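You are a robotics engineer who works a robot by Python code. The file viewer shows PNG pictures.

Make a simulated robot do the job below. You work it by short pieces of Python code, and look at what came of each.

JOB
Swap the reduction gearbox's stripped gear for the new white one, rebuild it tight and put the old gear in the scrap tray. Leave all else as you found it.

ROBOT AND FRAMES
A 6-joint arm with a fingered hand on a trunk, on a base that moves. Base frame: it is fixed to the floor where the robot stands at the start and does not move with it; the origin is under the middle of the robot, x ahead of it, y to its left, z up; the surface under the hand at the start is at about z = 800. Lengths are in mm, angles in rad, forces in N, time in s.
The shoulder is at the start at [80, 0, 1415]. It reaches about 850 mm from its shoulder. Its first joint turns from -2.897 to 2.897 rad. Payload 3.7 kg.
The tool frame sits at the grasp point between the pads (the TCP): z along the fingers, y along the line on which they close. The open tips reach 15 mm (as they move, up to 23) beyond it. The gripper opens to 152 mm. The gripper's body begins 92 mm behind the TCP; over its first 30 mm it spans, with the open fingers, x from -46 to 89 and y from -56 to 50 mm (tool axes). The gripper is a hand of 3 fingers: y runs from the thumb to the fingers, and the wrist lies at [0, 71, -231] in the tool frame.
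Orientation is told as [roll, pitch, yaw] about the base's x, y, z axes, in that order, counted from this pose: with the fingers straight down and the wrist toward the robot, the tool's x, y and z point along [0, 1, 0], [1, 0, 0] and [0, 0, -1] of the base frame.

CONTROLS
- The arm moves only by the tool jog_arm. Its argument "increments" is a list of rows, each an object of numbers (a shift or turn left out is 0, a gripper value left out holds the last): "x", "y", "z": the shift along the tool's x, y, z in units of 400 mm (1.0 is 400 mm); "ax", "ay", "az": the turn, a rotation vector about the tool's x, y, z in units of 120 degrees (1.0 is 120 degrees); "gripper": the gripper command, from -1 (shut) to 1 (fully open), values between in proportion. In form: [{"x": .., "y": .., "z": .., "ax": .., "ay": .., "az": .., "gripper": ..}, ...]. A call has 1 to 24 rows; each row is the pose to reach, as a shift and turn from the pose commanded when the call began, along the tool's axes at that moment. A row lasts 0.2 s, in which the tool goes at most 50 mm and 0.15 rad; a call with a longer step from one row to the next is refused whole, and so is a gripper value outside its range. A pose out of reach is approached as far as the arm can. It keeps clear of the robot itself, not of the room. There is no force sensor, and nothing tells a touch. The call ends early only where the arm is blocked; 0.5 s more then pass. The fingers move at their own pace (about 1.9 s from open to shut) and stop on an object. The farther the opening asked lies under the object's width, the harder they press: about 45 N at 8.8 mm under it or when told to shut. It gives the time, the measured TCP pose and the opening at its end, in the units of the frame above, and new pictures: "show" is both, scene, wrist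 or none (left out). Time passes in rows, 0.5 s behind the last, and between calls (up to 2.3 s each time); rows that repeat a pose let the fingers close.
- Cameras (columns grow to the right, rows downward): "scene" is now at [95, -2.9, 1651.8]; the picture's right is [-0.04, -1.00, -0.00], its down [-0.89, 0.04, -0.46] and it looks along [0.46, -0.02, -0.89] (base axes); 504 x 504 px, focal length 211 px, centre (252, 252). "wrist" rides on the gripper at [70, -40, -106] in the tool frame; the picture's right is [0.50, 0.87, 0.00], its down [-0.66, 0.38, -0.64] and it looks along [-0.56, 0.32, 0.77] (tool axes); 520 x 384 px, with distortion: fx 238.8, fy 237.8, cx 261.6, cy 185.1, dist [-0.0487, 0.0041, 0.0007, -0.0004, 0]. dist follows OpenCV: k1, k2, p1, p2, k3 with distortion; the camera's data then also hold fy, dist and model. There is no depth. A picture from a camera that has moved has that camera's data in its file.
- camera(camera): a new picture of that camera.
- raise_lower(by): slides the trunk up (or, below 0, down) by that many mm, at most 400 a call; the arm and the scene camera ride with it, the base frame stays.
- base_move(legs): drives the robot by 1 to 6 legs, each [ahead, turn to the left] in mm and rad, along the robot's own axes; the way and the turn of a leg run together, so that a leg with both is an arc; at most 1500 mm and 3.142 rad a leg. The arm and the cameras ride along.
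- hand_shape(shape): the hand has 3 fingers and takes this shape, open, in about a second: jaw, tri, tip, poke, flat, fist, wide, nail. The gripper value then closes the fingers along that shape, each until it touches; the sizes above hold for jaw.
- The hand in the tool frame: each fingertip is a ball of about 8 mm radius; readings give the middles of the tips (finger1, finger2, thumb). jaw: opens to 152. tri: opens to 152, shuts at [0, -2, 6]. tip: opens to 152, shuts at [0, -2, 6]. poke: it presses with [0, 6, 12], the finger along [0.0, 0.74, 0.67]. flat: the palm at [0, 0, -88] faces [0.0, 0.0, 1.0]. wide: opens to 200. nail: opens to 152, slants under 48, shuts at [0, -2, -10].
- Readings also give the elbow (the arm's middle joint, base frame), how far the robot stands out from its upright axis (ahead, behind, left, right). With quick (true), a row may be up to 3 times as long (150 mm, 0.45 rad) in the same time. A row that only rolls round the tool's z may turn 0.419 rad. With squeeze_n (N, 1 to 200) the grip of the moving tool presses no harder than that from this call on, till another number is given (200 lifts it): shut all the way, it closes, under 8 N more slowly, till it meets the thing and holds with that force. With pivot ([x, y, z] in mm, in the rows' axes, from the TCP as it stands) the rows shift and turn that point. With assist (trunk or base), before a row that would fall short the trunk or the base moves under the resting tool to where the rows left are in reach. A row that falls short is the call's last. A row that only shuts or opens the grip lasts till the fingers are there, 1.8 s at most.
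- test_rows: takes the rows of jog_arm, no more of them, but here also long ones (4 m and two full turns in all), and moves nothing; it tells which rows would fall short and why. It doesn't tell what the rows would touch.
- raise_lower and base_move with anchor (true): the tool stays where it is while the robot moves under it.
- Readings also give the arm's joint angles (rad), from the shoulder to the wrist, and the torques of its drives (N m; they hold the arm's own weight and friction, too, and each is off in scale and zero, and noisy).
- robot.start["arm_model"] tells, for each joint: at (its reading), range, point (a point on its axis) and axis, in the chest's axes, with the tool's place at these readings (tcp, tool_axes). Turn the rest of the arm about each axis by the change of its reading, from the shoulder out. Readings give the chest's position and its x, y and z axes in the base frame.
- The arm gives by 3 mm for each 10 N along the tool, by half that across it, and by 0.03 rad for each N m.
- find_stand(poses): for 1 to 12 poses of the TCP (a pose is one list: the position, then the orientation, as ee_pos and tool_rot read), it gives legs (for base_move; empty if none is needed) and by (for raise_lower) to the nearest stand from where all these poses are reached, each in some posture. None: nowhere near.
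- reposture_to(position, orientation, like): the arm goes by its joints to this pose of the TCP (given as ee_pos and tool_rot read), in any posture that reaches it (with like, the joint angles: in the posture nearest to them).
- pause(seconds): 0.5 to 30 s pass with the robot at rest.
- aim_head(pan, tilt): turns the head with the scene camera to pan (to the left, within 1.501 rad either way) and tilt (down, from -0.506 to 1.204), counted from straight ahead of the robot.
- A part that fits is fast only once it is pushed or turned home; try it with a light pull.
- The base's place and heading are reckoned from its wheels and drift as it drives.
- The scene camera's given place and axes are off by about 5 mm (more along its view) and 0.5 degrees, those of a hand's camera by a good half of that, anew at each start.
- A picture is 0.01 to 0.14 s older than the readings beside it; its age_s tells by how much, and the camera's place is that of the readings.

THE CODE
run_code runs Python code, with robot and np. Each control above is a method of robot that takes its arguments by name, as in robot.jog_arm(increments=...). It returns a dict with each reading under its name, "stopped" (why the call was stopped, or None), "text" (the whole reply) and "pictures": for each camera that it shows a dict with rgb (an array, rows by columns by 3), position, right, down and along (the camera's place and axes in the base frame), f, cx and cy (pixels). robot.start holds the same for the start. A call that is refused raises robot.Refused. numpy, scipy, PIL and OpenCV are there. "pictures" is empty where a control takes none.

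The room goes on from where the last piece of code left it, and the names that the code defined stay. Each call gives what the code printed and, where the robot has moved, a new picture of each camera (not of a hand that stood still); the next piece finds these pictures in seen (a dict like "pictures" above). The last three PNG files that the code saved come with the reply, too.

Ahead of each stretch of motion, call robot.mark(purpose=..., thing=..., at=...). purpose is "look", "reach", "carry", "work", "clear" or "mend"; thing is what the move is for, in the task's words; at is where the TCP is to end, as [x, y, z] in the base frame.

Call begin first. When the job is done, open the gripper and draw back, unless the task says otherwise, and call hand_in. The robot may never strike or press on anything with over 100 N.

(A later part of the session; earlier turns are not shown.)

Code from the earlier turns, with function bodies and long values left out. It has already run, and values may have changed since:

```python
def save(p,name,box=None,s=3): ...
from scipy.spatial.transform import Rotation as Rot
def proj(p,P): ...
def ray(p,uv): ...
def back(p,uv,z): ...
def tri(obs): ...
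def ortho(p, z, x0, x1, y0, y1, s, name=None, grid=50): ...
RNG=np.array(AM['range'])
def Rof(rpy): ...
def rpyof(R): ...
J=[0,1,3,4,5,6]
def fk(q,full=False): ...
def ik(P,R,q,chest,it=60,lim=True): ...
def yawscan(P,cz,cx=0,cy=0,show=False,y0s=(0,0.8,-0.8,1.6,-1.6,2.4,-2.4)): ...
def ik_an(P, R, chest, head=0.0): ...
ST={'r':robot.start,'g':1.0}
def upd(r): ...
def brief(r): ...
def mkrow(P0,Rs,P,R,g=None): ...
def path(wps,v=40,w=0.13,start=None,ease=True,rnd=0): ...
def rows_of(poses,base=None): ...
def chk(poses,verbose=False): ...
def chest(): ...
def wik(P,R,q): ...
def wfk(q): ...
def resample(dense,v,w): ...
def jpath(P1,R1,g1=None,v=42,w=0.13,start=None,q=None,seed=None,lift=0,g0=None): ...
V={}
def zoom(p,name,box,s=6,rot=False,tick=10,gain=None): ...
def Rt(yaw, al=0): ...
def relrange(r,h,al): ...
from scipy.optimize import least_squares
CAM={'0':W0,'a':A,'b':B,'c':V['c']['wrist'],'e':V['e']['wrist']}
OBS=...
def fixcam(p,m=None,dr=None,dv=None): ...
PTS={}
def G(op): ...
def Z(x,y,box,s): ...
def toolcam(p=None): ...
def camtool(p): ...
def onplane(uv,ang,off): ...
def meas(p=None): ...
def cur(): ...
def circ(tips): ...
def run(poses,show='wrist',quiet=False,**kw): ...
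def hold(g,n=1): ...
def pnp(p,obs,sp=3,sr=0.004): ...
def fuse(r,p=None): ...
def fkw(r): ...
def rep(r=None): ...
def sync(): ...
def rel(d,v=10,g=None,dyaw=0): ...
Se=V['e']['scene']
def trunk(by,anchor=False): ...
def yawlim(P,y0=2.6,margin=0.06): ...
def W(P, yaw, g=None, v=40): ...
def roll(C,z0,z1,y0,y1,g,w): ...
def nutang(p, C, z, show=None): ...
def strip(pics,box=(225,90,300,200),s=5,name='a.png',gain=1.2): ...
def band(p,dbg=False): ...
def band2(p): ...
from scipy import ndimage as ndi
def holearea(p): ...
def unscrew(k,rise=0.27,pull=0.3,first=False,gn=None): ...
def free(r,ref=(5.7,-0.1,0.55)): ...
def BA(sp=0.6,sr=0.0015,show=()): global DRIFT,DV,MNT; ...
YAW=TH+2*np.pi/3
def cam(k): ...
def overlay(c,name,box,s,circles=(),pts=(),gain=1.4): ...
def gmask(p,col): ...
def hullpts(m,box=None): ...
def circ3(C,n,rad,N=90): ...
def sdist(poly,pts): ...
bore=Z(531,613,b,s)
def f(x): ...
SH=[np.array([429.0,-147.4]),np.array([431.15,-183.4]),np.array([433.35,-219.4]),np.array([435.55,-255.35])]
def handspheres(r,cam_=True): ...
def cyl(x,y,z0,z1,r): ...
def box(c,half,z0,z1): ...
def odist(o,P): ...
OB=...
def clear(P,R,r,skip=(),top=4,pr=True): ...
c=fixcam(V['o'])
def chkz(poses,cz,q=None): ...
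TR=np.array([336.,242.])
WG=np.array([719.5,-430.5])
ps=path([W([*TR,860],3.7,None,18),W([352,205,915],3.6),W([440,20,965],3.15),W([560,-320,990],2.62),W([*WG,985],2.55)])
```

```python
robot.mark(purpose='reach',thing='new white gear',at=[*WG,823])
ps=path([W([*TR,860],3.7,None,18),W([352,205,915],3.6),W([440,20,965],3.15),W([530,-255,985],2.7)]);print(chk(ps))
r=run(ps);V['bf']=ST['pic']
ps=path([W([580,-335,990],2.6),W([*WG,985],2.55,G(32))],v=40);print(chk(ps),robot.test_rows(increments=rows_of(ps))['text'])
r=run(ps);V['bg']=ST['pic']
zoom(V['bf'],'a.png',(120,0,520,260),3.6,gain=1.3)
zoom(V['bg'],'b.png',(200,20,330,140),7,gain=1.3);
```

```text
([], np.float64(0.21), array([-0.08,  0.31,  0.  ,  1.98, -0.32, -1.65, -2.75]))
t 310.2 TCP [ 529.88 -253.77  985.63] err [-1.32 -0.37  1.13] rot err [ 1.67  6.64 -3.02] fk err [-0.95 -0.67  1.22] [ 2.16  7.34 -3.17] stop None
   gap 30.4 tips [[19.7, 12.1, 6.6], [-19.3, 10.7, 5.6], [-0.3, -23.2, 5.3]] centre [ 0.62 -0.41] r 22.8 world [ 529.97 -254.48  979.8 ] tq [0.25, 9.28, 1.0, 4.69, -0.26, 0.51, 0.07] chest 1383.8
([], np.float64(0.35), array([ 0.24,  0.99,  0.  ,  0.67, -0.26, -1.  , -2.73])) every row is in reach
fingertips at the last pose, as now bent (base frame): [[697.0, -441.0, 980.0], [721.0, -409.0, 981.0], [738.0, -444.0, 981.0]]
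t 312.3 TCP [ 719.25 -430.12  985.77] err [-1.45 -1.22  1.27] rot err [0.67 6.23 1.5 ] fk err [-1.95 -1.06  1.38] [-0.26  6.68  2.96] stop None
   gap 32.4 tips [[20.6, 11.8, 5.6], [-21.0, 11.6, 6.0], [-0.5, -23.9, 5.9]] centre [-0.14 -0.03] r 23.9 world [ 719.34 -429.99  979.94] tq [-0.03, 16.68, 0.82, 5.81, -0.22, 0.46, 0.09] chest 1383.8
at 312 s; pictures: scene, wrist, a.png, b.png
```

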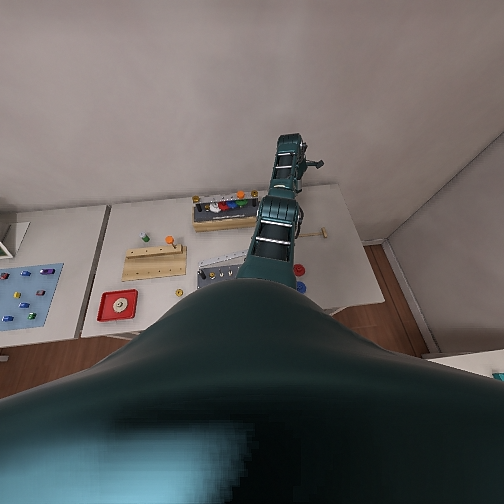

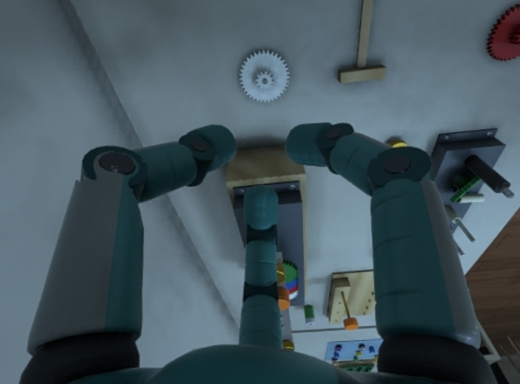

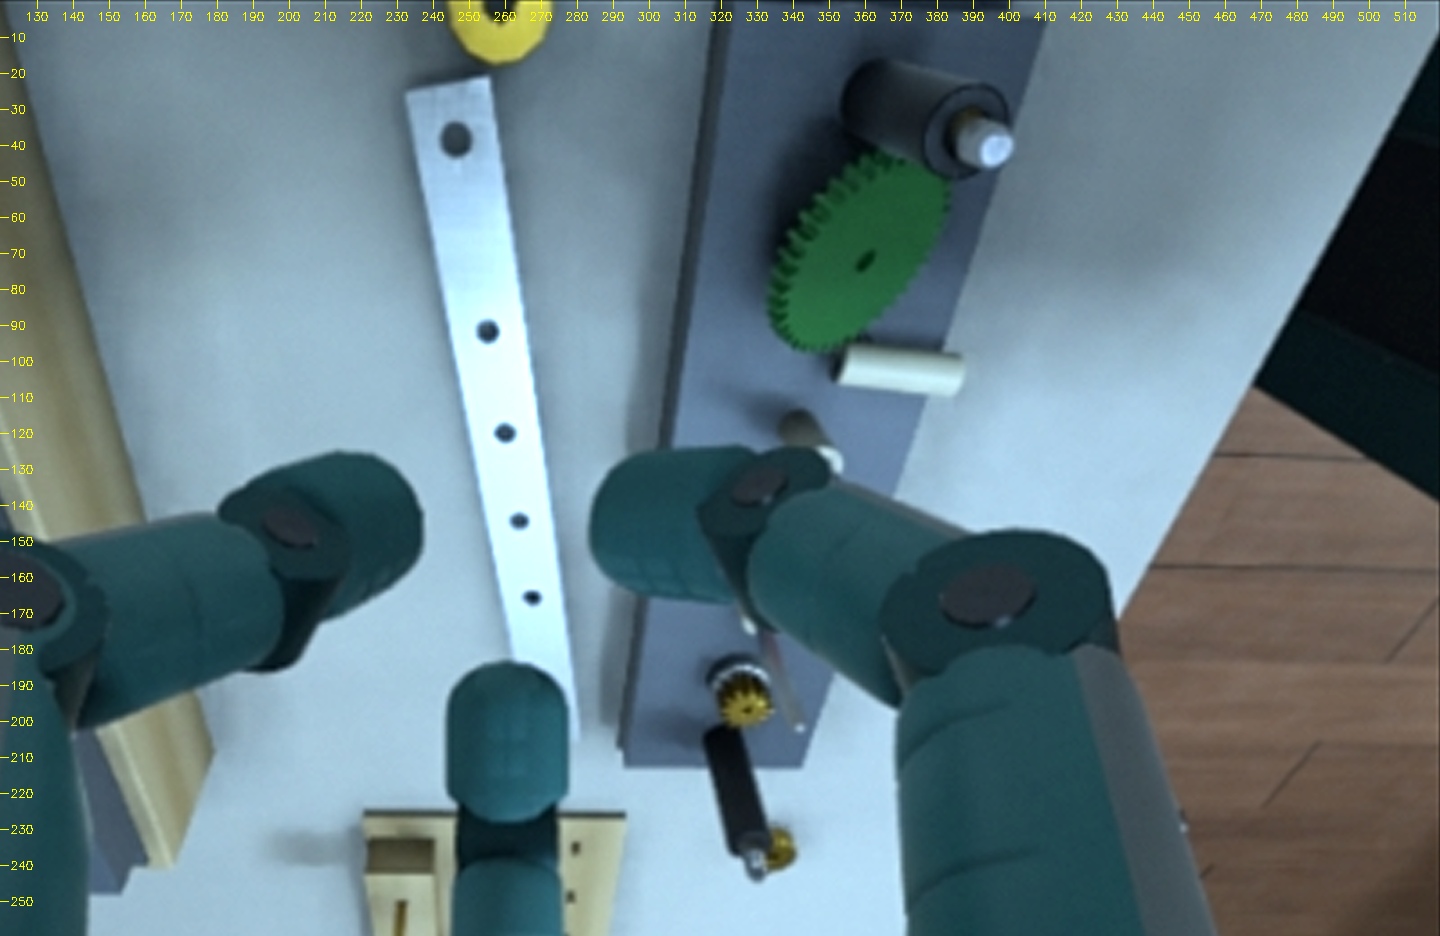

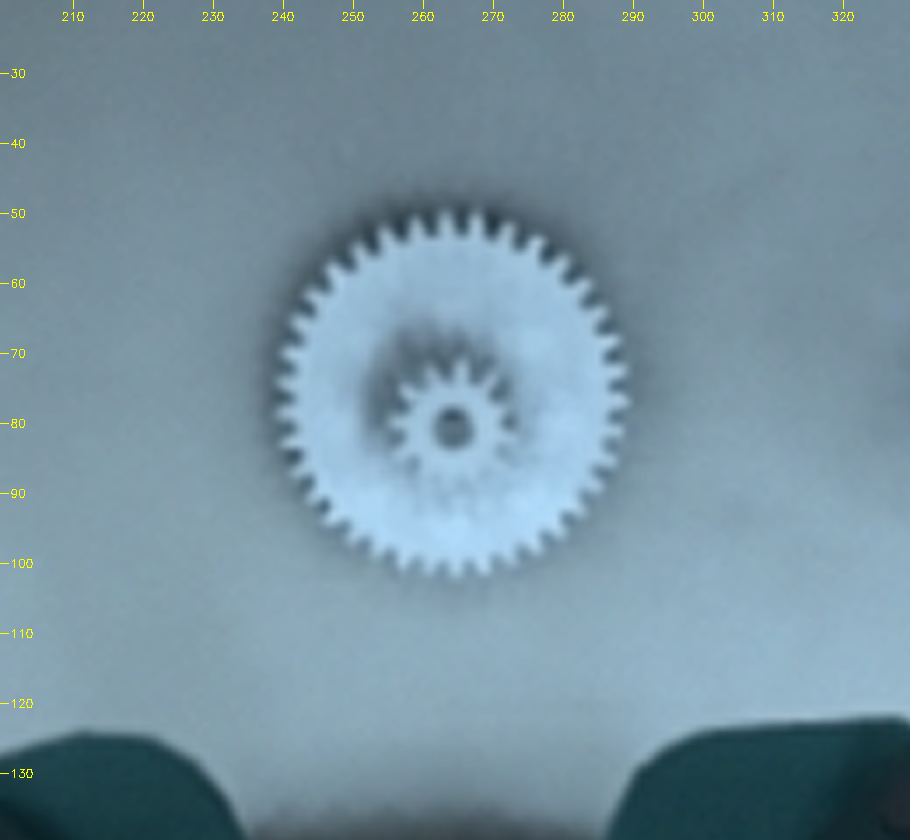

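```python
def ring(c,C,z,rad,N=720):
    t=np.linspace(0,2*np.pi,N,endpoint=False);uv=proj(c,np.c_[C[0]+rad*np.cos(t),C[1]+rad*np.sin(t),np.full(N,z)])
    L=c['rgb'].astype(float).max(2);return t,ndi.map_coordinates(L,[uv[:,1],uv[:,0]],order=1)
def phase(c,C,z,rad,n,lo=None,hi=None):
    t,v=ring(c,C,z,rad);w=np.ones_like(t)
    if lo is not None: w=(((t-lo)%(2*np.pi))<hi-lo).astype(float)
    v=v-ndi.uniform_filter1d(v,720//n,mode='wrap');F=(v*w*np.exp(1j*n*t)).sum()/w.sum()
    return round(float(np.degrees(np.angle(F)/n)%(360/n)),1),round(float(abs(F)),1)
c=fixcam(V['bg']);Cw=back(c,(264.2,80.7),820.5);print(Cw)
print('white wheel',phase(c,Cw,807,27,36),'pinion',phase(c,Cw,820.5,9,12,np.radians(266-70),np.radians(266+70)))
c2=fixcam(V['be']);Co=back(c2,(260.4,167.3),823.5);print(Co,'old pinion',phase(c2,Co,823.5,9,12),'hand',(np.degrees(rpyof(camtool(V['be'])[1])[2])+120)%30)
for y in(2.55,2.43,2.38):print(y,chkz([(np.array([*Cw[:2],823.]),Rof([0,0,y]),0)],1225))
```

```text
[ 715.68 -428.32  820.5 ]
white wheel (8.1, 10.0) pinion (17.9, 9.4)
[336.99 242.49 823.5 ] old pinion (2.3, 17.7) hand 1.8592330650354825
2.55 ([], 0.27, array([ 0.24,  0.98,  0.  ,  0.69, -0.26, -1.02, -2.73]))
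2.43 ([], 0.43, array([ 0.23,  1.  ,  0.  ,  0.64, -0.35, -1.03, -2.57]))
2.38 ([], 0.5, array([ 0.22,  1.01,  0.  ,  0.61, -0.39, -1.04, -2.51]))
at 312 s; pictures: none, as the robot has not moved
```

```python
WG=Cw[:2].copy();BIAS=np.array([-1.6,-1.2,1.0]);RB=Rot.from_rotvec([0.0,0.006,0.001]).as_matrix()
r=run(path([W([*WG,983],2.40,G(30))]))
trunk(-140);V['bh']=ST['pic']
c=fixcam(V['bh']);overlay(c,'a.png',(200,70,330,210),6,[(*WG,807,28.3),(*WG,820.5,10.5)],[[*WG,820.5]],gain=1.2);
```

```text
t 313.2 TCP [ 715.57 -429.65  984.43] err [-1.71 -2.53  2.43] rot err [-0.97  5.92 -7.2 ] fk err [-2.15 -1.71  2.18] [-1.31  6.16 -5.15] stop None
   gap 30.5 tips [[19.7, 11.5, 5.5], [-19.9, 11.4, 6.6], [0.4, -23.1, 6.3]] centre [-0.07 -0.15] r 23.0 world [ 715.73 -429.71  978.3 ] tq [0.04, 17.8, 0.73, 5.24, -0.3, 0.59, 0.11] chest 1383.8
t 315.3 TCP [ 715.96 -429.25  843.6 ] err [-1.32 -2.12  2.  ] rot err [-0.95  4.75 -4.81] fk err [-2.31 -1.8   1.65] [-2.29  7.19 -2.88] stop None
   gap 30.5 tips [[20.2, 12.2, 6.0], [-19.9, 11.4, 6.6], [0.4, -23.1, 6.3]] centre [0.38 0.11] r 23.2 world [ 715.62 -429.46  837.3 ] tq [0.44, 17.2, 1.42, 5.18, -0.27, 0.6, 0.12] chest 1243.4
at 315 s; pictures: scene, wrist, a.png
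```

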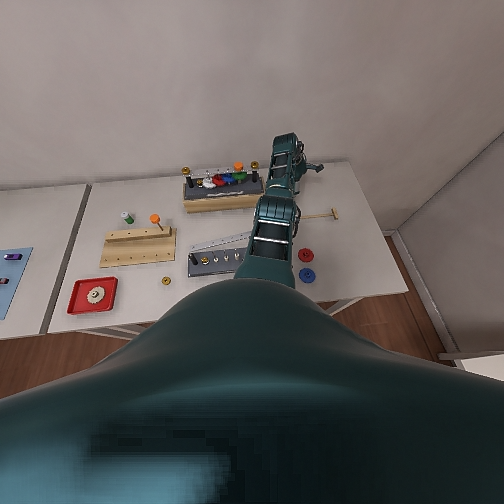

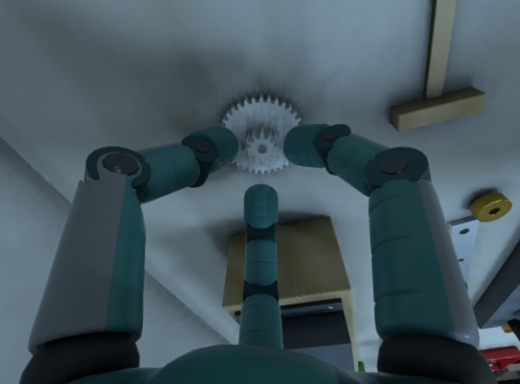

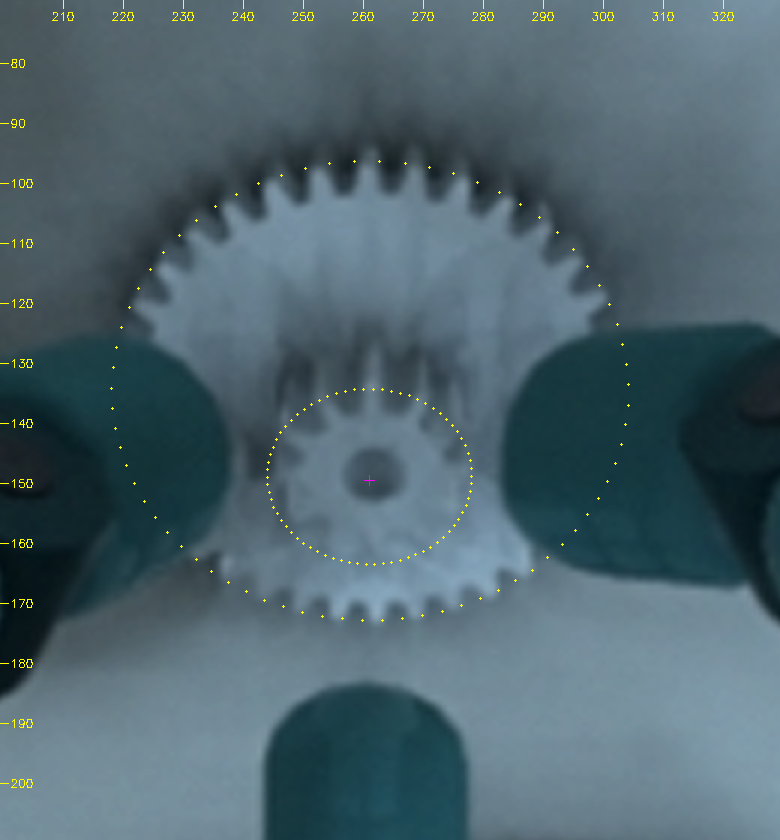

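```python
P,R=ST['cmd']
ps=path([(P+[-0.6,0.3,-14],R,None,7),(P+[-0.6,0.3,-20.6],R,None,3.5)]);print(chk(ps))
r=run(ps);V['bi']=ST['pic']
r=run(hold(-1,3),squeeze_n=15);V['bj']=ST['pic']
robot.mark(purpose='carry',thing='new white gear',at=[*SH[0],925])
r=run(rel([0,0,15],5));V['bk']=ST['pic']
strip([V['bi'],V['bj'],V['bk']],(200,90,330,240),4,gain=1.3)
```

```text
([], np.float64(0.04), array([ 0.22,  1.03,  0.  ,  0.5 , -0.41, -0.94, -2.48]))
t 316.6 TCP [ 714.82 -429.01  823.28] err [-1.86 -2.18  2.28] rot err [-1.11  7.23 -4.5 ] fk err [-1.1  -2.24  3.48] [-2.32  5.45 -3.98] stop None
   gap 30.5 tips [[20.2, 12.2, 6.0], [-19.9, 11.4, 6.6], [0.4, -23.1, 6.3]] centre [0.38 0.11] r 23.2 world [ 714.47 -429.22  816.98] tq [0.31, 17.54, 1.03, 5.07, -0.33, 0.54, 0.09] chest 1243.3
t 318.1 TCP [ 714.73 -428.89  822.99] err [-1.95 -2.07  1.99] rot err [-0.97  7.21 -4.58] fk err [-1.92 -2.05  2.22] [-1.87  7.4  -3.98] stop None
   gap 13.5 tips [[11.7, 6.4, 4.6], [-12.9, 7.4, 5.5], [0.0, -11.5, 4.8]] centre [-0.81  1.8 ] r 13.3 world [ 713.95 -427.08  818.02] tq [0.37, 17.12, 1.35, 5.47, -0.26, 0.49, 0.06] chest 1243.3
t 319.0 TCP [ 715.1  -428.97  838.04] err [-1.58 -2.15  2.04] rot err [-1.64  4.82 -4.79] fk err [-1.68 -2.13  2.25] [-2.54  5.36 -3.78] stop None
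   gap 13.3 tips [[11.7, 6.4, 4.6], [-12.9, 7.4, 5.5], [0.0, -11.5, 4.8]] centre [-0.81  1.8 ] r 13.3 world [ 714.33 -427.17  833.07] tq [0.6, 17.39, 1.12, 5.05, -0.17, 0.44, 0.03] chest 1243.3
at 319 s; pictures: scene, wrist, a.png
```

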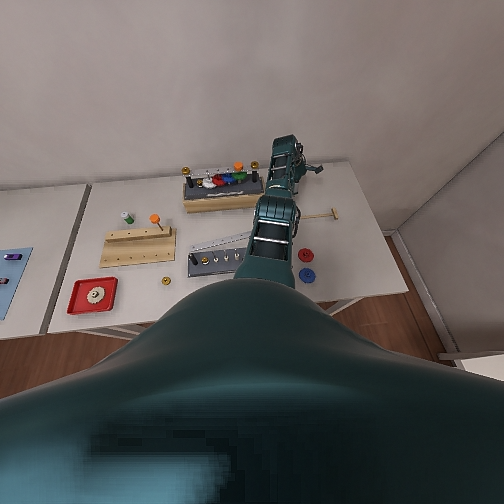

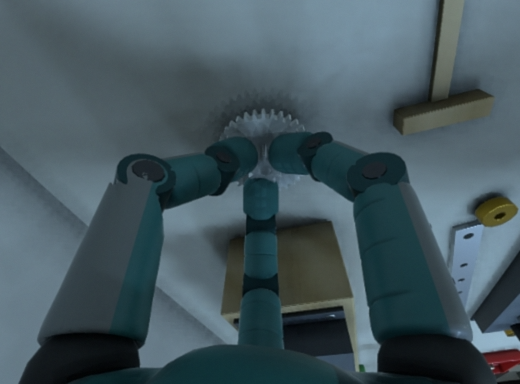

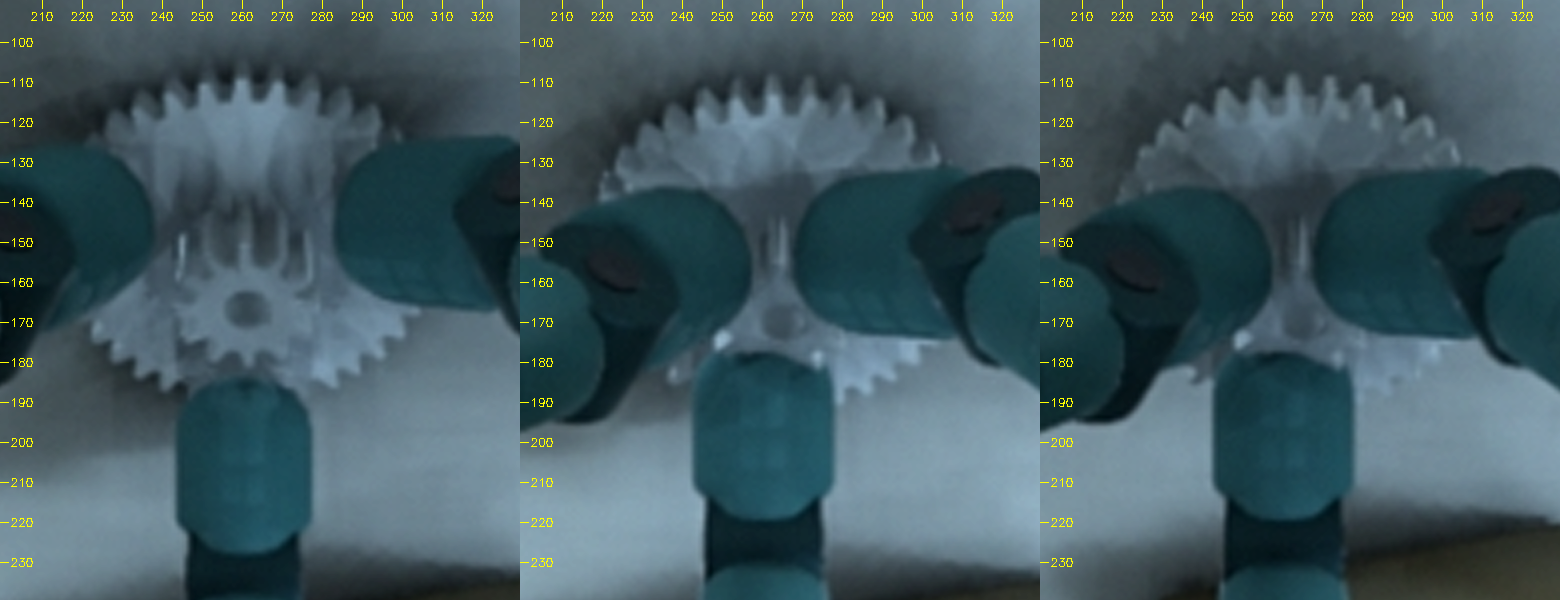

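```python
FD={'th':np.array([0,-1.,0]),'f1':np.array([0.866,0.5,0]),'f2':np.array([-0.866,0.5,0])}
def Rpinch(z,s,fin):
    z=z/np.linalg.norm(z);s=s-z*(s@z);s/=np.linalg.norm(s);a=FD[fin]/np.linalg.norm(FD[fin]);ez=np.array([0,0,1.])
    return np.stack([s,np.cross(z,s),z],1)@np.stack([a,np.cross(ez,a),ez],1).T
def allik(P,R,cz):
    ch=np.array([27.6,-251.6,cz]);Rc=Rot.from_euler('z',-0.0046).as_matrix();Pl=Rc.T@(np.array(P)-ch);Rl=Rc.T@R
    Wr=Pl+Rl@np.array([0,70.7,-230.6]);az=np.arctan2(Wr[1],Wr[0]-80);sols=[]
    if np.linalg.norm(Wr-[80,0,0])>606:return []
    for q4,q5,q6 in[(0,-1,-2),(0,-1,0),(0,-1,2),(1.6,-1,0),(-1.6,-1,0),(2.6,-1,-2),(-2.6,-1,2),(2.6,-1,2),(-2.6,-1,-2),(0,0.6,-2),(0,0.6,2),(0,0.6,0)]:
        q,e=ik(Pl,Rl,[-az,0.2,0,1.3,q4,q5,q6],np.zeros(3),it=40)
        if e<1e-3 and not any(np.abs(q-s).max()<0.1 for s in sols):sols.append(q)
    return sols
def marg(q):return round(float(np.minimum(q-RNG[:,0],RNG[:,1]-q)[J].min()),2)
# refit the green gear with the third view
b=(120,0);s=3.6
CAM['bf']=V['bf'];OBS['bf']={n:Z(*p,b,s) for n,p in dict(studR=(994,148),studL=(758,873),bBL=(625,766),bFL=(802,767),plL=(214,752),peg1=(575,848),t1=(799,727),qR=(456,139),q4=(487,331),q3=(505,433),q2=(519,521),q1=(532,597),gbore=(866,262)).items()}
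OBS['ai'].update(qR=(98.7,51),q4=(152,99),q3=(181.3,125),q1=(229.5,168));OBS['aj'].update(gbore=bore,q4=Z(195,926,(160,10),6),q3=Z(326,1034,(160,10),6))
BA(show=('gbore','qR','q4','q3','q1','bBL','bFL'))
obs=[]
for k,bx in(('aj',(150,0,300,150)),('ai',(150,0,300,150)),('bf',(320,30,400,110))):
    h,m=hullpts(gmask(CAM[k],'green'),bx);h=h[h[:,1]>2]
    if k=='aj': h=h[~((h[:,0]<236)&(h[:,1]<108))]
    if k=='bf': h=h[~((h[:,0]>366)&(h[:,1]<53))]
    obs.append((cam(k),h))
def f(x):
    C=x[:3];n=np.array([x[3],x[4],1.]);n/=np.linalg.norm(n);res=[]
    for c,h in obs: res.append(sdist(np.r_[proj(c,circ3(C,n,28.3)),proj(c,circ3(C-6.5*n,n,28.3))],h)+0.4)
    res.append(3*(C-PTS['gbore']));return np.concatenate(res)
s_=least_squares(f,[435,-276,846,-0.8,0.3],diff_step=1e-3,x_scale=[1,1,1,.05,.05]);gn=np.array([*s_.x[3:],1]);gn/=np.linalg.norm(gn);Cg=s_.x[:3];print(Cg,gn,np.degrees(np.arccos(gn[2])),np.degrees(np.arctan2(gn[1],gn[0])),s_.cost)
OB['gwheel']=('o',Cg-3*gn,gn,3.2,26.5);OB['gpin']=('o',Cg-13*gn,gn,6.5,8.5)
gu=np.array([0,0,1.])-gn*gn[2];gu/=np.linalg.norm(gu);gl=np.cross(gn,gu);print(gu,gl)
```

```text
mount [0.89 0.87 4.57] [-1.53 -3.21  1.66] sd [0.27 0.88 0.97] [1.43 1.47 1.27] drift [ 4.84 -1.25 -6.35] cost 63.9
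  gbore [ 435.64 -275.71  845.33] [0.38 0.45 1.57]
  qR [ 547.84 -289.77  806.46] [0.6  0.44 1.63]
  q4 [ 535.76 -235.06  805.9 ] [0.58 0.5  1.55]
  q3 [ 527.51 -200.11  806.22] [0.58 0.61 1.58]
  q1 [ 511.67 -130.1   805.74] [0.62 1.04 1.86]
  bBL [464.01 -49.91 821.65] [0.41 0.97 1.52]
  bFL [384.07 -59.5  825.58] [0.34 1.08 1.51]
  view r {'plL': [0.3, -1.6]}
  view bf {'bBL': [-0.9, 0.3]}
[ 435.02 -275.98  845.01] [-0.56  0.23  0.8 ] 37.0203974330966 157.82246902073143 26.050653677855458
[ 0.74 -0.3   0.6 ] [ 0.38  0.93 -0.  ]
at 319 s; pictures: none, as the robot has not moved
```

```python
if gl[1]<0: gl=-gl
for beta in (0,20,35,50):
  for fin in FD:
    for sg in(1,-1):
        d=np.cos(np.radians(beta))*gu+np.sin(np.radians(beta))*gl;R=Rpinch(-d,sg*gn,fin)
        P=Cg-3.2*gn+18.5*d+6*d-sg*gn*4.5
        cl=[x for x in clear(P,R,23,pr=False) if x[1] not in('gwheel',)][:3]
        out=[]
        for cz in(1475,1400,1300):
            out+= [(cz,marg(q),np.round(q[[3,4,5,6]],1).tolist()) for q in allik(P,R,cz)]
        if out:print(beta,fin,'single on flat' if sg>0 else 'pair on flat',cl,'\n     ',out)
```

```text
0 th pair on flat [(-16.3, 'postR', 'f10.0.8'), (-8.8, 'studR', 'f11.0.0'), (0.7, 'gpin', 'th0.0.0')] 
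      [(1400, 0.07, [0.7, 0.0, -1.6, -2.9]), (1300, 0.01, [1.2, 0.1, -2.0, -2.9])]
0 f2 single on flat [(-3.1, 'postR', 'f10.0.0'), (5.8, 'base', 'th0.0.0'), (9.2, 'gpin', 'th0.0.0')] 
      [(1300, 0.05, [0.9, 0.7, -2.0, 2.6])]
20 f2 single on flat [(1.0, 'base', 'th0.0.0'), (5.6, 'postR', 'f10.0.0'), (9.2, 'gpin', 'th0.0.0')] 
      [(1300, 0.04, [0.7, 0.4, -2.0, 2.5])]
35 f2 single on flat [(-3.1, 'base', 'th0.0.0'), (5.2, 'sample', 'wrist'), (9.2, 'gpin', 'th0.0.0')] 
      [(1300, 0.09, [0.5, 0.2, -1.9, 2.4])]
at 319 s; pictures: none, as the robot has not moved
```

```python
def Rhor(head,pitch,roll):
    # tool z at heading, pitched down; roll 0: tool y up (thumb below)
    z=np.array([np.cos(head)*np.cos(pitch),np.sin(head)*np.cos(pitch),-np.sin(pitch)]);y=np.array([0,0,1.])-z*z[2];y/=np.linalg.norm(y)
    return np.stack([np.cross(y,z),y,z],1)@Rot.from_euler('z',roll).as_matrix()
def ik_closed(P,R,cz):
    ch=np.array([27.6,-251.6,cz]);Rc=Rot.from_euler('z',-0.0046).as_matrix();Pl=Rc.T@(np.array(P)-ch);Rl=Rc.T@R
    Wr=Pl+Rl@np.array([0,70.7,-230.6])-[80,0,0];az=np.arctan2(Wr[1],Wr[0]);d=np.linalg.norm(Wr)
    if d>602 or d<200:return []
    L1,L2=343.,264.;e=np.arccos(np.clip((d*d-L1*L1-L2*L2)/(2*L1*L2),-1,1));a=np.arctan2(np.hypot(*Wr[:2]),-Wr[2])-np.arctan2(L2*np.sin(e),L1+L2*np.cos(e))
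    q=np.array([-az,a-0.103,0,e+0.238,0,0,0]);p,r,pts,axs=fk(q,True);a6=Rl@np.array([0,-0.643,0.766]);a4=axs[3]
    q5=np.arccos(np.clip(a4@a6,-1,1));sols=[]
    for s5 in(-q5,q5):
        q[4]=0;q[5]=s5;q[6]=0;b6=fk(q,True)[3][5];u=b6-a4*(a4@b6);v=a6-a4*(a4@a6);q[4]=np.arctan2(a4@np.cross(u,v),u@v)
        r=fk(q)[1];q[6]=Rot.from_matrix(Rl@r.T).as_rotvec()@a6
        if marg(q)>0:sols.append(q.copy())
    return sols
print(ik_closed([430,-150,900],Rof([0,0,2.16]),1475),allik([430,-150,900],Rof([0,0,2.16]),1475))
def scan(P,czs,heads,pitch):
    for cz in czs:
        for h in heads:
            s=''
            for ro in range(-180,180,30):
                so=ik_closed(P,Rhor(np.radians(h),np.radians(pitch),np.radians(ro)),cz)
                so=[q for q in so if q[5]<0] or so
                s+=(f"{ro}:{'+' if so[0][5]>0 else ''}{marg(so[0])}" if so else '-').ljust(11)
            print(cz,str(h).rjust(4),s)
print('shaft top');scan([425,-200,915],(1440,1350,1250),(-60,-30,0,30,60,90),0)
```

```text
[array([-0.52,  0.08,  0.  ,  1.6 , -0.7 , -1.61, -1.7 ])] [array([-0.52,  0.08,  0.  ,  1.6 , -0.7 , -1.61, -1.7 ])]
shaft top
1440  -60 -          -          -          -          -          -30:0.19   0:0.4      30:0.47    -          90:0.54    -          -          
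1440  -30 -          -          -          -          -60:0.13   -30:0.38   0:0.7      30:0.73    60:+0.2    90:0.7     120:0.5    -          
1440    0 -          -150:0.11  -120:0.21  -90:0.37   -60:0.61   -30:0.74   0:0.67     30:0.66    60:0.7     90:0.78    120:0.43   -          
1440   30 -          -150:0.09  -          -90:+0.25  -60:+0.7   -30:0.7    0:0.76     30:0.67    60:0.37    90:0.17    120:0.03   -          
1440   60 -          -          -120:0.49  -90:0.56   -          -30:0.63   0:0.55     30:0.26    60:0.05    -          -          -          
1440   90 -          -          -          -          -          -30:0.35   0:0.36     -          -          -          -          -          
1350  -60 -          -          -          -          -          -          0:0.13     30:0.41    60:0.25    90:0.09    120:0.47   150:0.14   
1350  -30 -180:0.17  -          -          -          -          -30:0.16   0:0.48     30:0.65    60:0.38    90:0.28    120:0.61   150:0.52   
1350    0 -180:0.13  -150:0.42  -120:0.33  -90:0.36   -60:0.51   -30:0.58   0:0.51     30:0.54    60:0.57    90:0.61    120:0.53   -          
1350   30 -180:0.43  -150:0.11  -120:+0.15 -90:0.12   -60:0.57   -30:0.55   0:0.55     30:0.49    60:0.24    90:0.11    120:0.1    150:0.2    
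1350   60 -180:0.02  -150:0.37  -120:0.73  -90:0.15   -60:0.33   -30:0.66   0:0.32     30:0.02    -          -          -          -          
1350   90 -          -          -120:0.32  -90:0.1    -60:0.19   -30:0.3    0:0.06     -          -          -          -          -          
1250  -60 -180:0.07  -          -          -          -          -          -          30:0.21    60:0.5     90:0.03    120:0.3    150:0.38   
1250  -30 -180:0.43  -150:0.13  -          -          -          -          0:0.23     30:0.28    60:0.32    90:+0.22   120:0.59   150:0.6    
1250    0 -180:0.19  -150:0.63  -120:0.45  -90:0.35   -60:0.32   -30:0.19   0:0.12     30:0.14    60:0.24    90:0.38    120:0.52   150:+0.12  
1250   30 -180:0.47  -150:0.2   -120:+0.5  -90:0.37   -60:0.24   -30:0.16   0:0.17     30:0.27    60:0.12    90:0.11    120:0.2    150:0.41   
1250   60 -180:0.29  -150:0.62  -120:0.44  -90:0.01   -60:0.41   -30:0.38   0:0.08     -          -          -          -          -          
1250   90 -          -150:0.24  -120:0.27  -90:0.02   -60:0.36   -30:0.1    -          -          -          -          -          -
at 319 s; pictures: none, as the robot has not moved
```

```python
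OB['sh1']=cyl(*SH[0],825,894,3);OB['sh2']=cyl(*SH[1],825,894,3);OB['sh3']=cyl(*SH[2],825,894,3)
res=[]
for fin in FD:
  for sg in(1,-1):
    for bp in(0,15,30):
      for bt in(-15,0,15,30,45):
        for m in(0,8,16):
            dp=np.cos(np.radians(bp))*gu+np.sin(np.radians(bp))*gl;dt=np.cos(np.radians(bt))*gu+np.sin(np.radians(bt))*gl
            d=np.cos(np.radians(m))*dt+np.sin(np.radians(m))*gn
            R=Rpinch(-d,sg*gn,fin);s=R@FD[fin]
            P=Cg-3.2*gn+17*dp+6*d-s*4.5
            cl=min(x for x in clear(P,R,21,skip=('gwheel','gpin','sleeve'),pr=False))
            if cl[0]<0:continue
            best=max([(marg(q),cz,q) for cz in range(1240,1481,20) for q in ik_closed(P,R,cz)],key=lambda t:t[0],default=None)
            if best:res.append((round(min(cl[0]/20,best[0]),2),fin,sg,bp,bt,m,cl,best[0],best[1],np.round(best[2][[3,4,5,6]],1).tolist()))
res.sort(key=lambda t:-t[0])
for x in res[:25]:print(x)
```

```text
(0.27, 'f1', 1, 15, 15, 16, (5.4, 'base', 'f20.0.0'), 0.27, 1400, [0.6, -0.6, -1.7, -2.0])
(0.27, 'f2', 1, 15, 15, 16, (5.4, 'base', 'th0.0.0'), 0.52, 1440, [0.6, 0.4, -1.5, 2.2])
(0.24, 'f1', 1, 30, 0, 16, (4.8, 'postR', 'th0.0.2'), 0.31, 1420, [0.6, -0.5, -1.7, -1.9])
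(0.24, 'f2', 1, 30, 0, 16, (4.8, 'postR', 'f10.0.2'), 0.52, 1440, [0.8, 0.6, -1.5, 2.3])
(0.22, 'f1', 1, 30, 15, 16, (4.4, 'base', 'f20.0.0'), 0.27, 1400, [0.6, -0.6, -1.7, -2.0])
(0.22, 'f2', 1, 30, 15, 16, (4.4, 'base', 'th0.0.0'), 0.53, 1440, [0.6, 0.4, -1.5, 2.2])
(0.21, 'f2', 1, 30, 0, 8, (4.3, 'postR', 'f10.0.2'), 0.41, 1400, [0.6, 0.6, -1.6, 2.4])
(0.2, 'f2', 1, 15, 15, 8, (3.9, 'base', 'th0.0.0'), 0.3, 1380, [0.7, 0.5, -1.7, 2.4])
(0.18, 'f2', 1, 30, 0, 0, (3.6, 'postR', 'f10.0.2'), 0.22, 1340, [0.7, 0.7, -1.8, 2.5])
(0.14, 'f1', 1, 0, 15, 16, (2.7, 'postR', 'th0.0.0'), 0.26, 1400, [0.6, -0.7, -1.7, -2.0])
(0.14, 'f1', 1, 0, 30, 16, (2.9, 'base', 'f20.0.0'), 0.24, 1380, [0.6, -0.8, -1.8, -2.1])
(0.14, 'f2', 1, 0, 15, 16, (2.7, 'postR', 'f10.0.0'), 0.51, 1440, [0.6, 0.4, -1.5, 2.2])
(0.14, 'f2', 1, 0, 30, 16, (2.9, 'base', 'th0.0.0'), 0.42, 1420, [0.7, 0.3, -1.6, 2.2])
(0.14, 'f2', 1, 30, 15, 8, (2.8, 'base', 'th0.0.0'), 0.31, 1380, [0.7, 0.5, -1.7, 2.4])
(0.12, 'f1', 1, 15, 30, 16, (2.5, 'base', 'f20.0.0'), 0.24, 1380, [0.6, -0.8, -1.8, -2.1])
(0.12, 'f2', 1, 15, 15, 0, (2.5, 'base', 'th0.0.0'), 0.13, 1320, [0.7, 0.5, -1.9, 2.5])
(0.12, 'f2', 1, 15, 30, 16, (2.5, 'base', 'th0.0.0'), 0.43, 1420, [0.6, 0.3, -1.6, 2.2])
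(0.11, 'f1', 1, 15, 0, 16, (2.3, 'postR', 'th0.0.1'), 0.3, 1420, [0.6, -0.5, -1.7, -1.9])
(0.11, 'f1', 1, 30, 0, 8, (4.3, 'postR', 'th0.0.2'), 0.11, 1360, [0.6, -0.5, -1.9, -2.0])
(0.11, 'f2', 1, 15, 0, 16, (2.3, 'postR', 'f10.0.1'), 0.51, 1440, [0.8, 0.6, -1.5, 2.3])
(0.09, 'f1', 1, 30, 15, 8, (2.8, 'base', 'f20.0.0'), 0.09, 1340, [0.6, -0.6, -1.9, -2.1])
(0.08, 'f1', 1, 15, 0, 8, (1.6, 'postR', 'th0.0.1'), 0.11, 1360, [0.7, -0.5, -1.9, -2.0])
(0.08, 'f1', 1, 15, 15, 8, (3.9, 'base', 'f20.0.0'), 0.08, 1340, [0.6, -0.6, -1.9, -2.1])
(0.08, 'f2', 1, 15, 0, 8, (1.6, 'postR', 'f10.0.1'), 0.4, 1400, [0.6, 0.6, -1.6, 2.3])
(0.07, 'f1', 1, 0, 15, 8, (1.4, 'postR', 'th0.0.0'), 0.08, 1340, [0.7, -0.7, -1.9, -2.1])
at 319 s; pictures: none, as the robot has not moved
```

```python
trunk(168)
BIAS=np.array([-1.2,-1.8,0.8]);RB=Rot.from_rotvec([-0.003,0.005,-0.001]).as_matrix()
Ry=Rof([0,0,YAW]);off=(Ry@np.array([-0.3,1.6,0]))[:2];print(off)
ps=path([W([600,-370,995],2.35),W([470,-200,955],2.2),W([*(SH[0]-off),934],YAW,None,25)]);print(chk(ps))
r=run(ps);V['bl']=ST['pic']
strip([V['bb'],V['bl']],(185,40,340,220),4.8,gain=1.5)
```

```text
t 322.0 TCP [ 714.7  -429.88 1005.4 ] err [-1.98 -3.06  1.4 ] rot err [-2.34  6.23 -4.17] fk err [-1.84 -1.6   1.59] [-0.37  5.96 -3.3 ] stop None
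   gap 12.9 tips [[11.7, 6.4, 4.6], [-12.9, 7.4, 5.5], [0.0, -11.5, 4.8]] centre [-0.81  1.8 ] r 13.3 world [ 713.92 -428.08 1000.43] tq [0.4, 17.18, 1.21, 5.97, -0.17, 0.39, 0.0] chest 1411.3
[-0.63  1.5 ]
([], np.float64(0.35), array([-0.53,  0.12,  0.  ,  1.92, -0.74, -1.88, -1.93]))
t 325.3 TCP [ 430.65 -149.45  933.7 ] err [-0.18 -2.35  0.5 ] rot err [-7.48  2.89 -4.85] fk err [-0.87 -2.56  1.82] [-8.03  4.03 -3.6 ] stop None
   gap 12.8 tips [[11.7, 6.4, 4.6], [-12.1, 6.4, 4.9], [0.0, -11.5, 4.8]] centre [-0.2  1.4] r 12.9 world [ 430.06 -148.18  928.92] tq [0.75, 7.82, 1.27, 5.05, -0.33, 0.22, 0.0] chest 1411.3
at 325 s; pictures: scene, wrist, a.png
```

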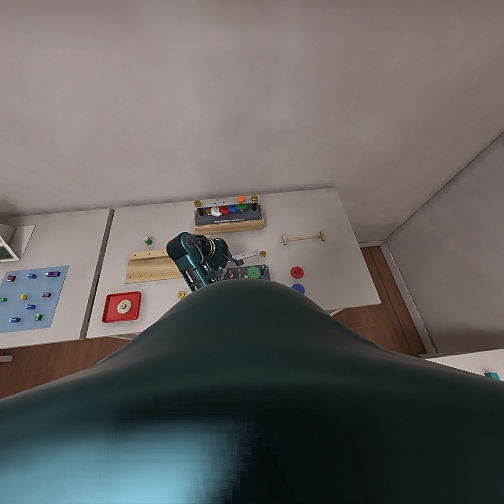

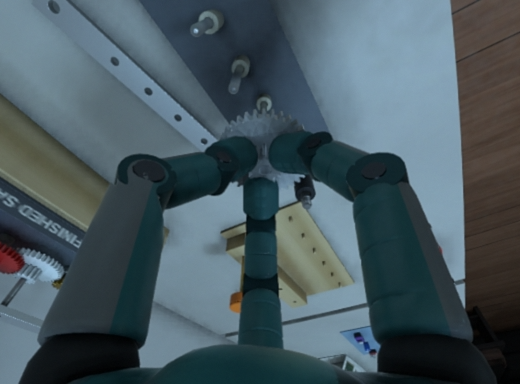

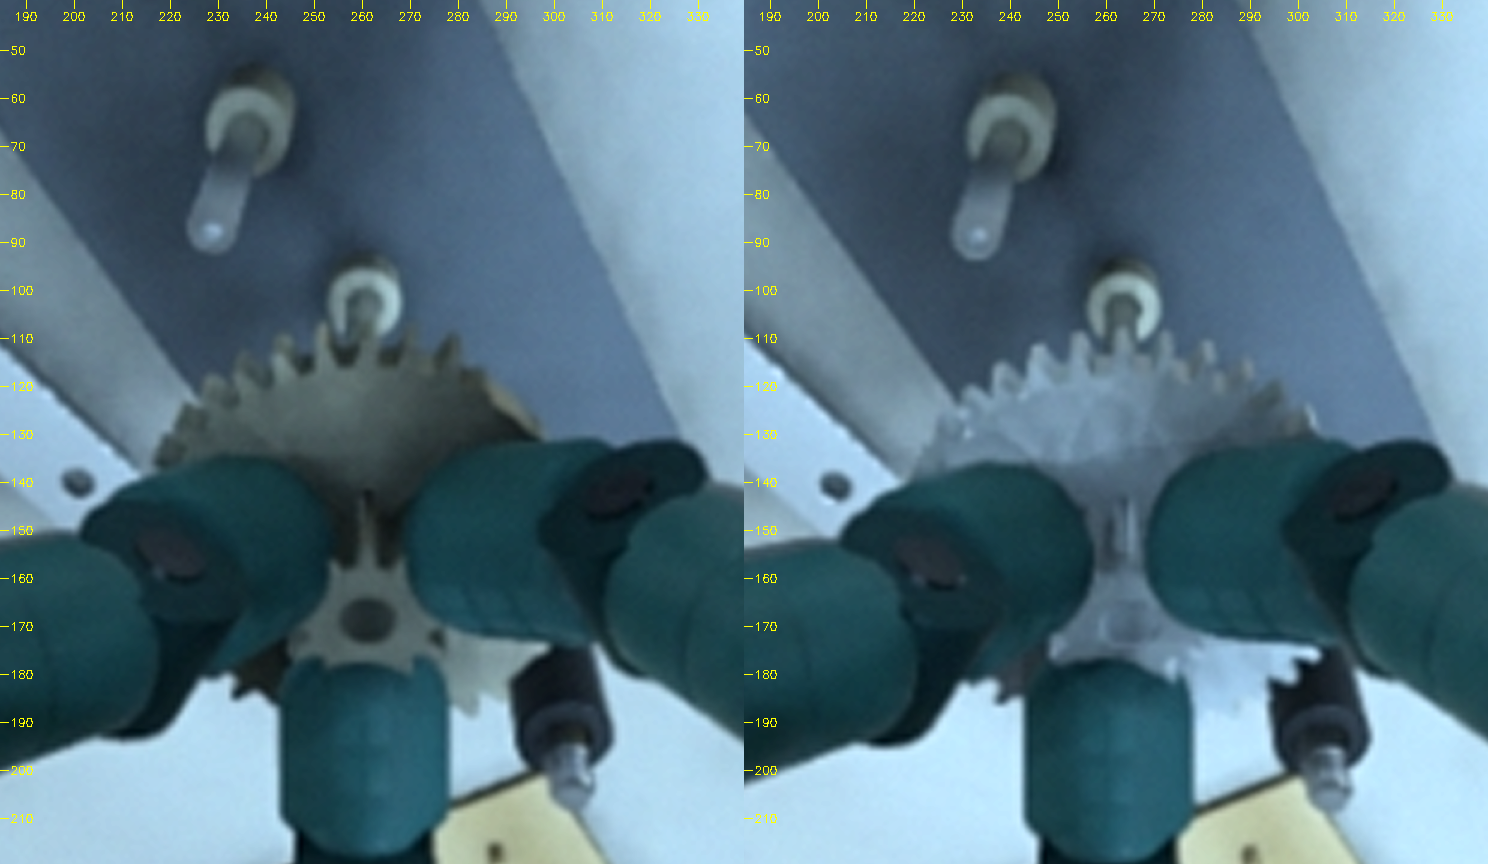

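```python
robot.mark(purpose='carry',thing='new white gear, onto its shaft',at=[*SH[0],857])
P,R=ST['cmd']
r=run(path([(P+[-0.8,0.4,-13],R,None,6.5),(P+[-0.8,0.4,-25],R,None,2.5)]));V['bm']=ST['pic']
strip([V['bl'],V['bm']],(185,40,340,220),4.8,gain=1.5)
```

```text
t 327.4 TCP [ 430.46 -147.8   914.42] err [ 0.43 -1.1   6.22] rot err [-4.25 -0.7  -4.71] fk err [-0.79 -1.37  5.91] [-6.94  0.33 -3.99] stop None
   gap 13.0 tips [[11.7, 6.4, 4.6], [-12.1, 6.4, 4.9], [0.0, -11.5, 4.8]] centre [-0.2  1.4] r 12.9 world [ 429.88 -146.52  909.65] tq [0.24, 3.84, 1.08, 2.51, 0.22, -0.05, 0.06] chest 1411.2
at 327 s; pictures: scene, wrist, a.png
```

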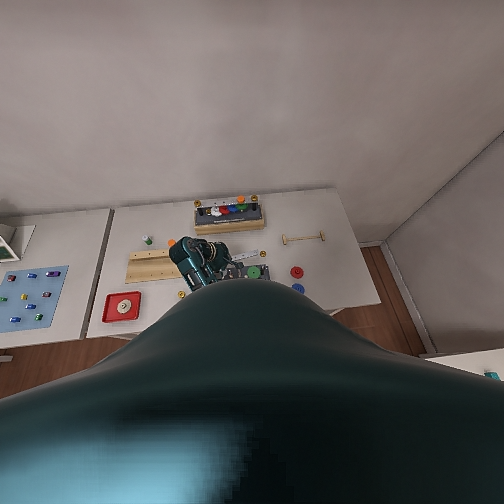

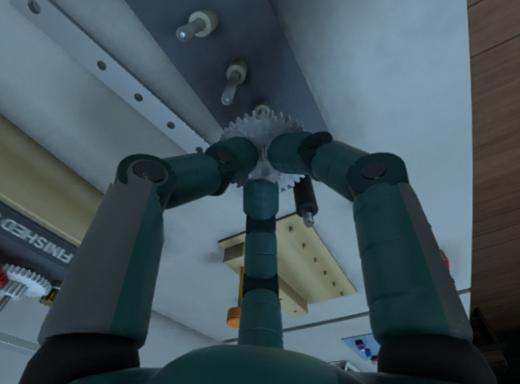

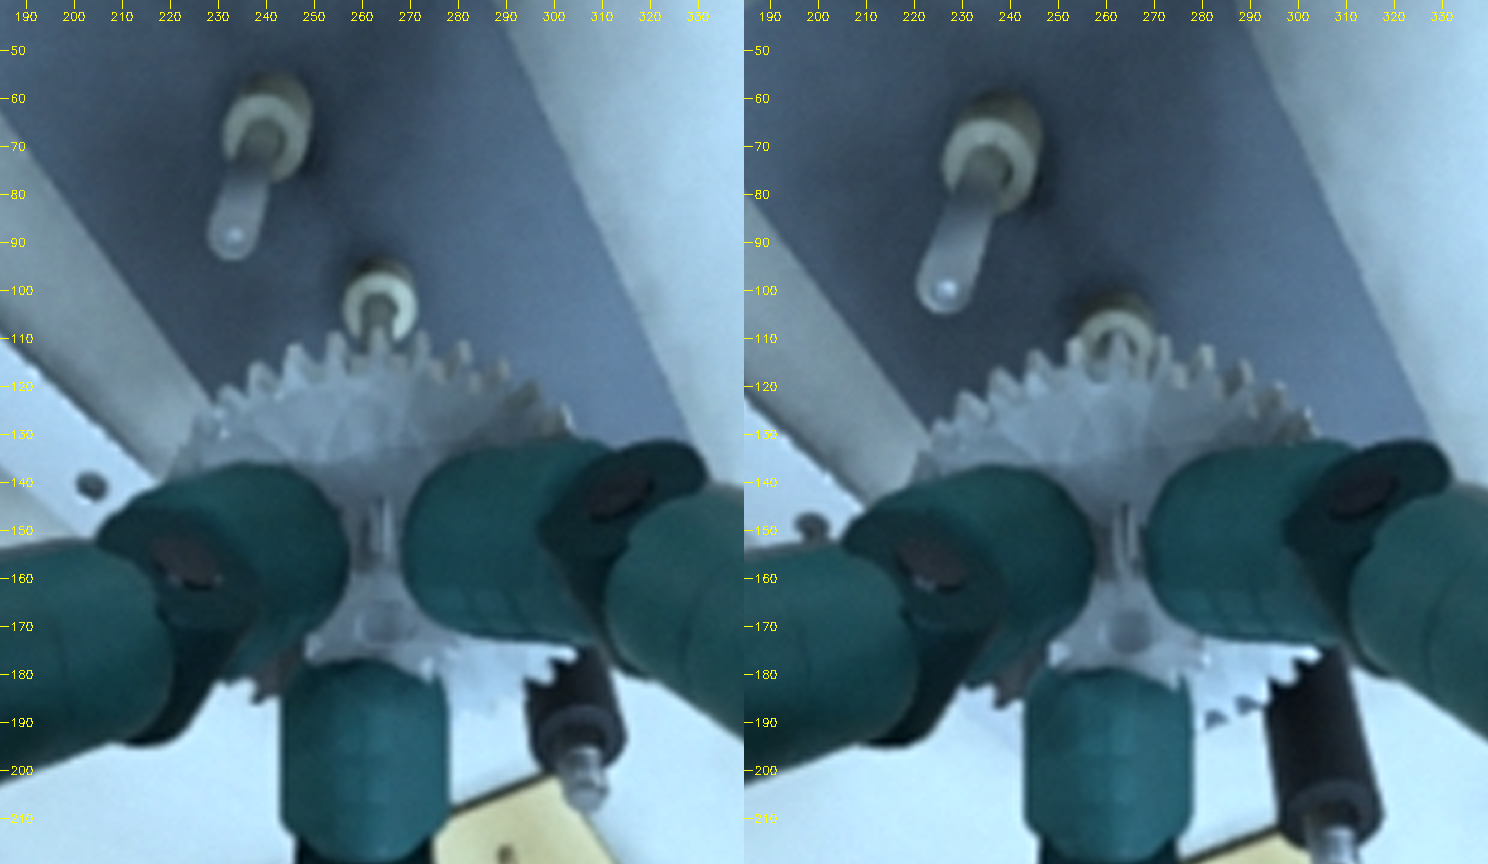

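```python
zoom(V['bm'],'a.png',(165,0,345,235),5.5,gain=1.6)
zoom(V['ax'],'b.png',(165,0,345,235),5.5,gain=1.6)
tc=toolcam()
def tb(uv,z): return back(tc,uv,z)
RT=np.array([0.5,0.866]);DN=np.array([-0.866,0.5])
def rd(p): return np.round([p[:2]@RT,p[:2]@DN],2)
print('old bore',rd(tb((260.8,169),2.5)),'white bore',rd(tb((265,170.3),1.5)))
print('old near',rd(tb((260.8,106),22.5)),'white near',rd(tb((263.5,109),21.5)))
print('tip in ax',rd(tb((261,150.5),19.5)))
```

```text
old bore [0.41 0.28] white bore [2.7  0.43]
old near [  0.49 -27.34] white near [  1.94 -26.06]
tip in ax [ 0.47 -1.03]
at 327 s; pictures: a.png, b.png
```

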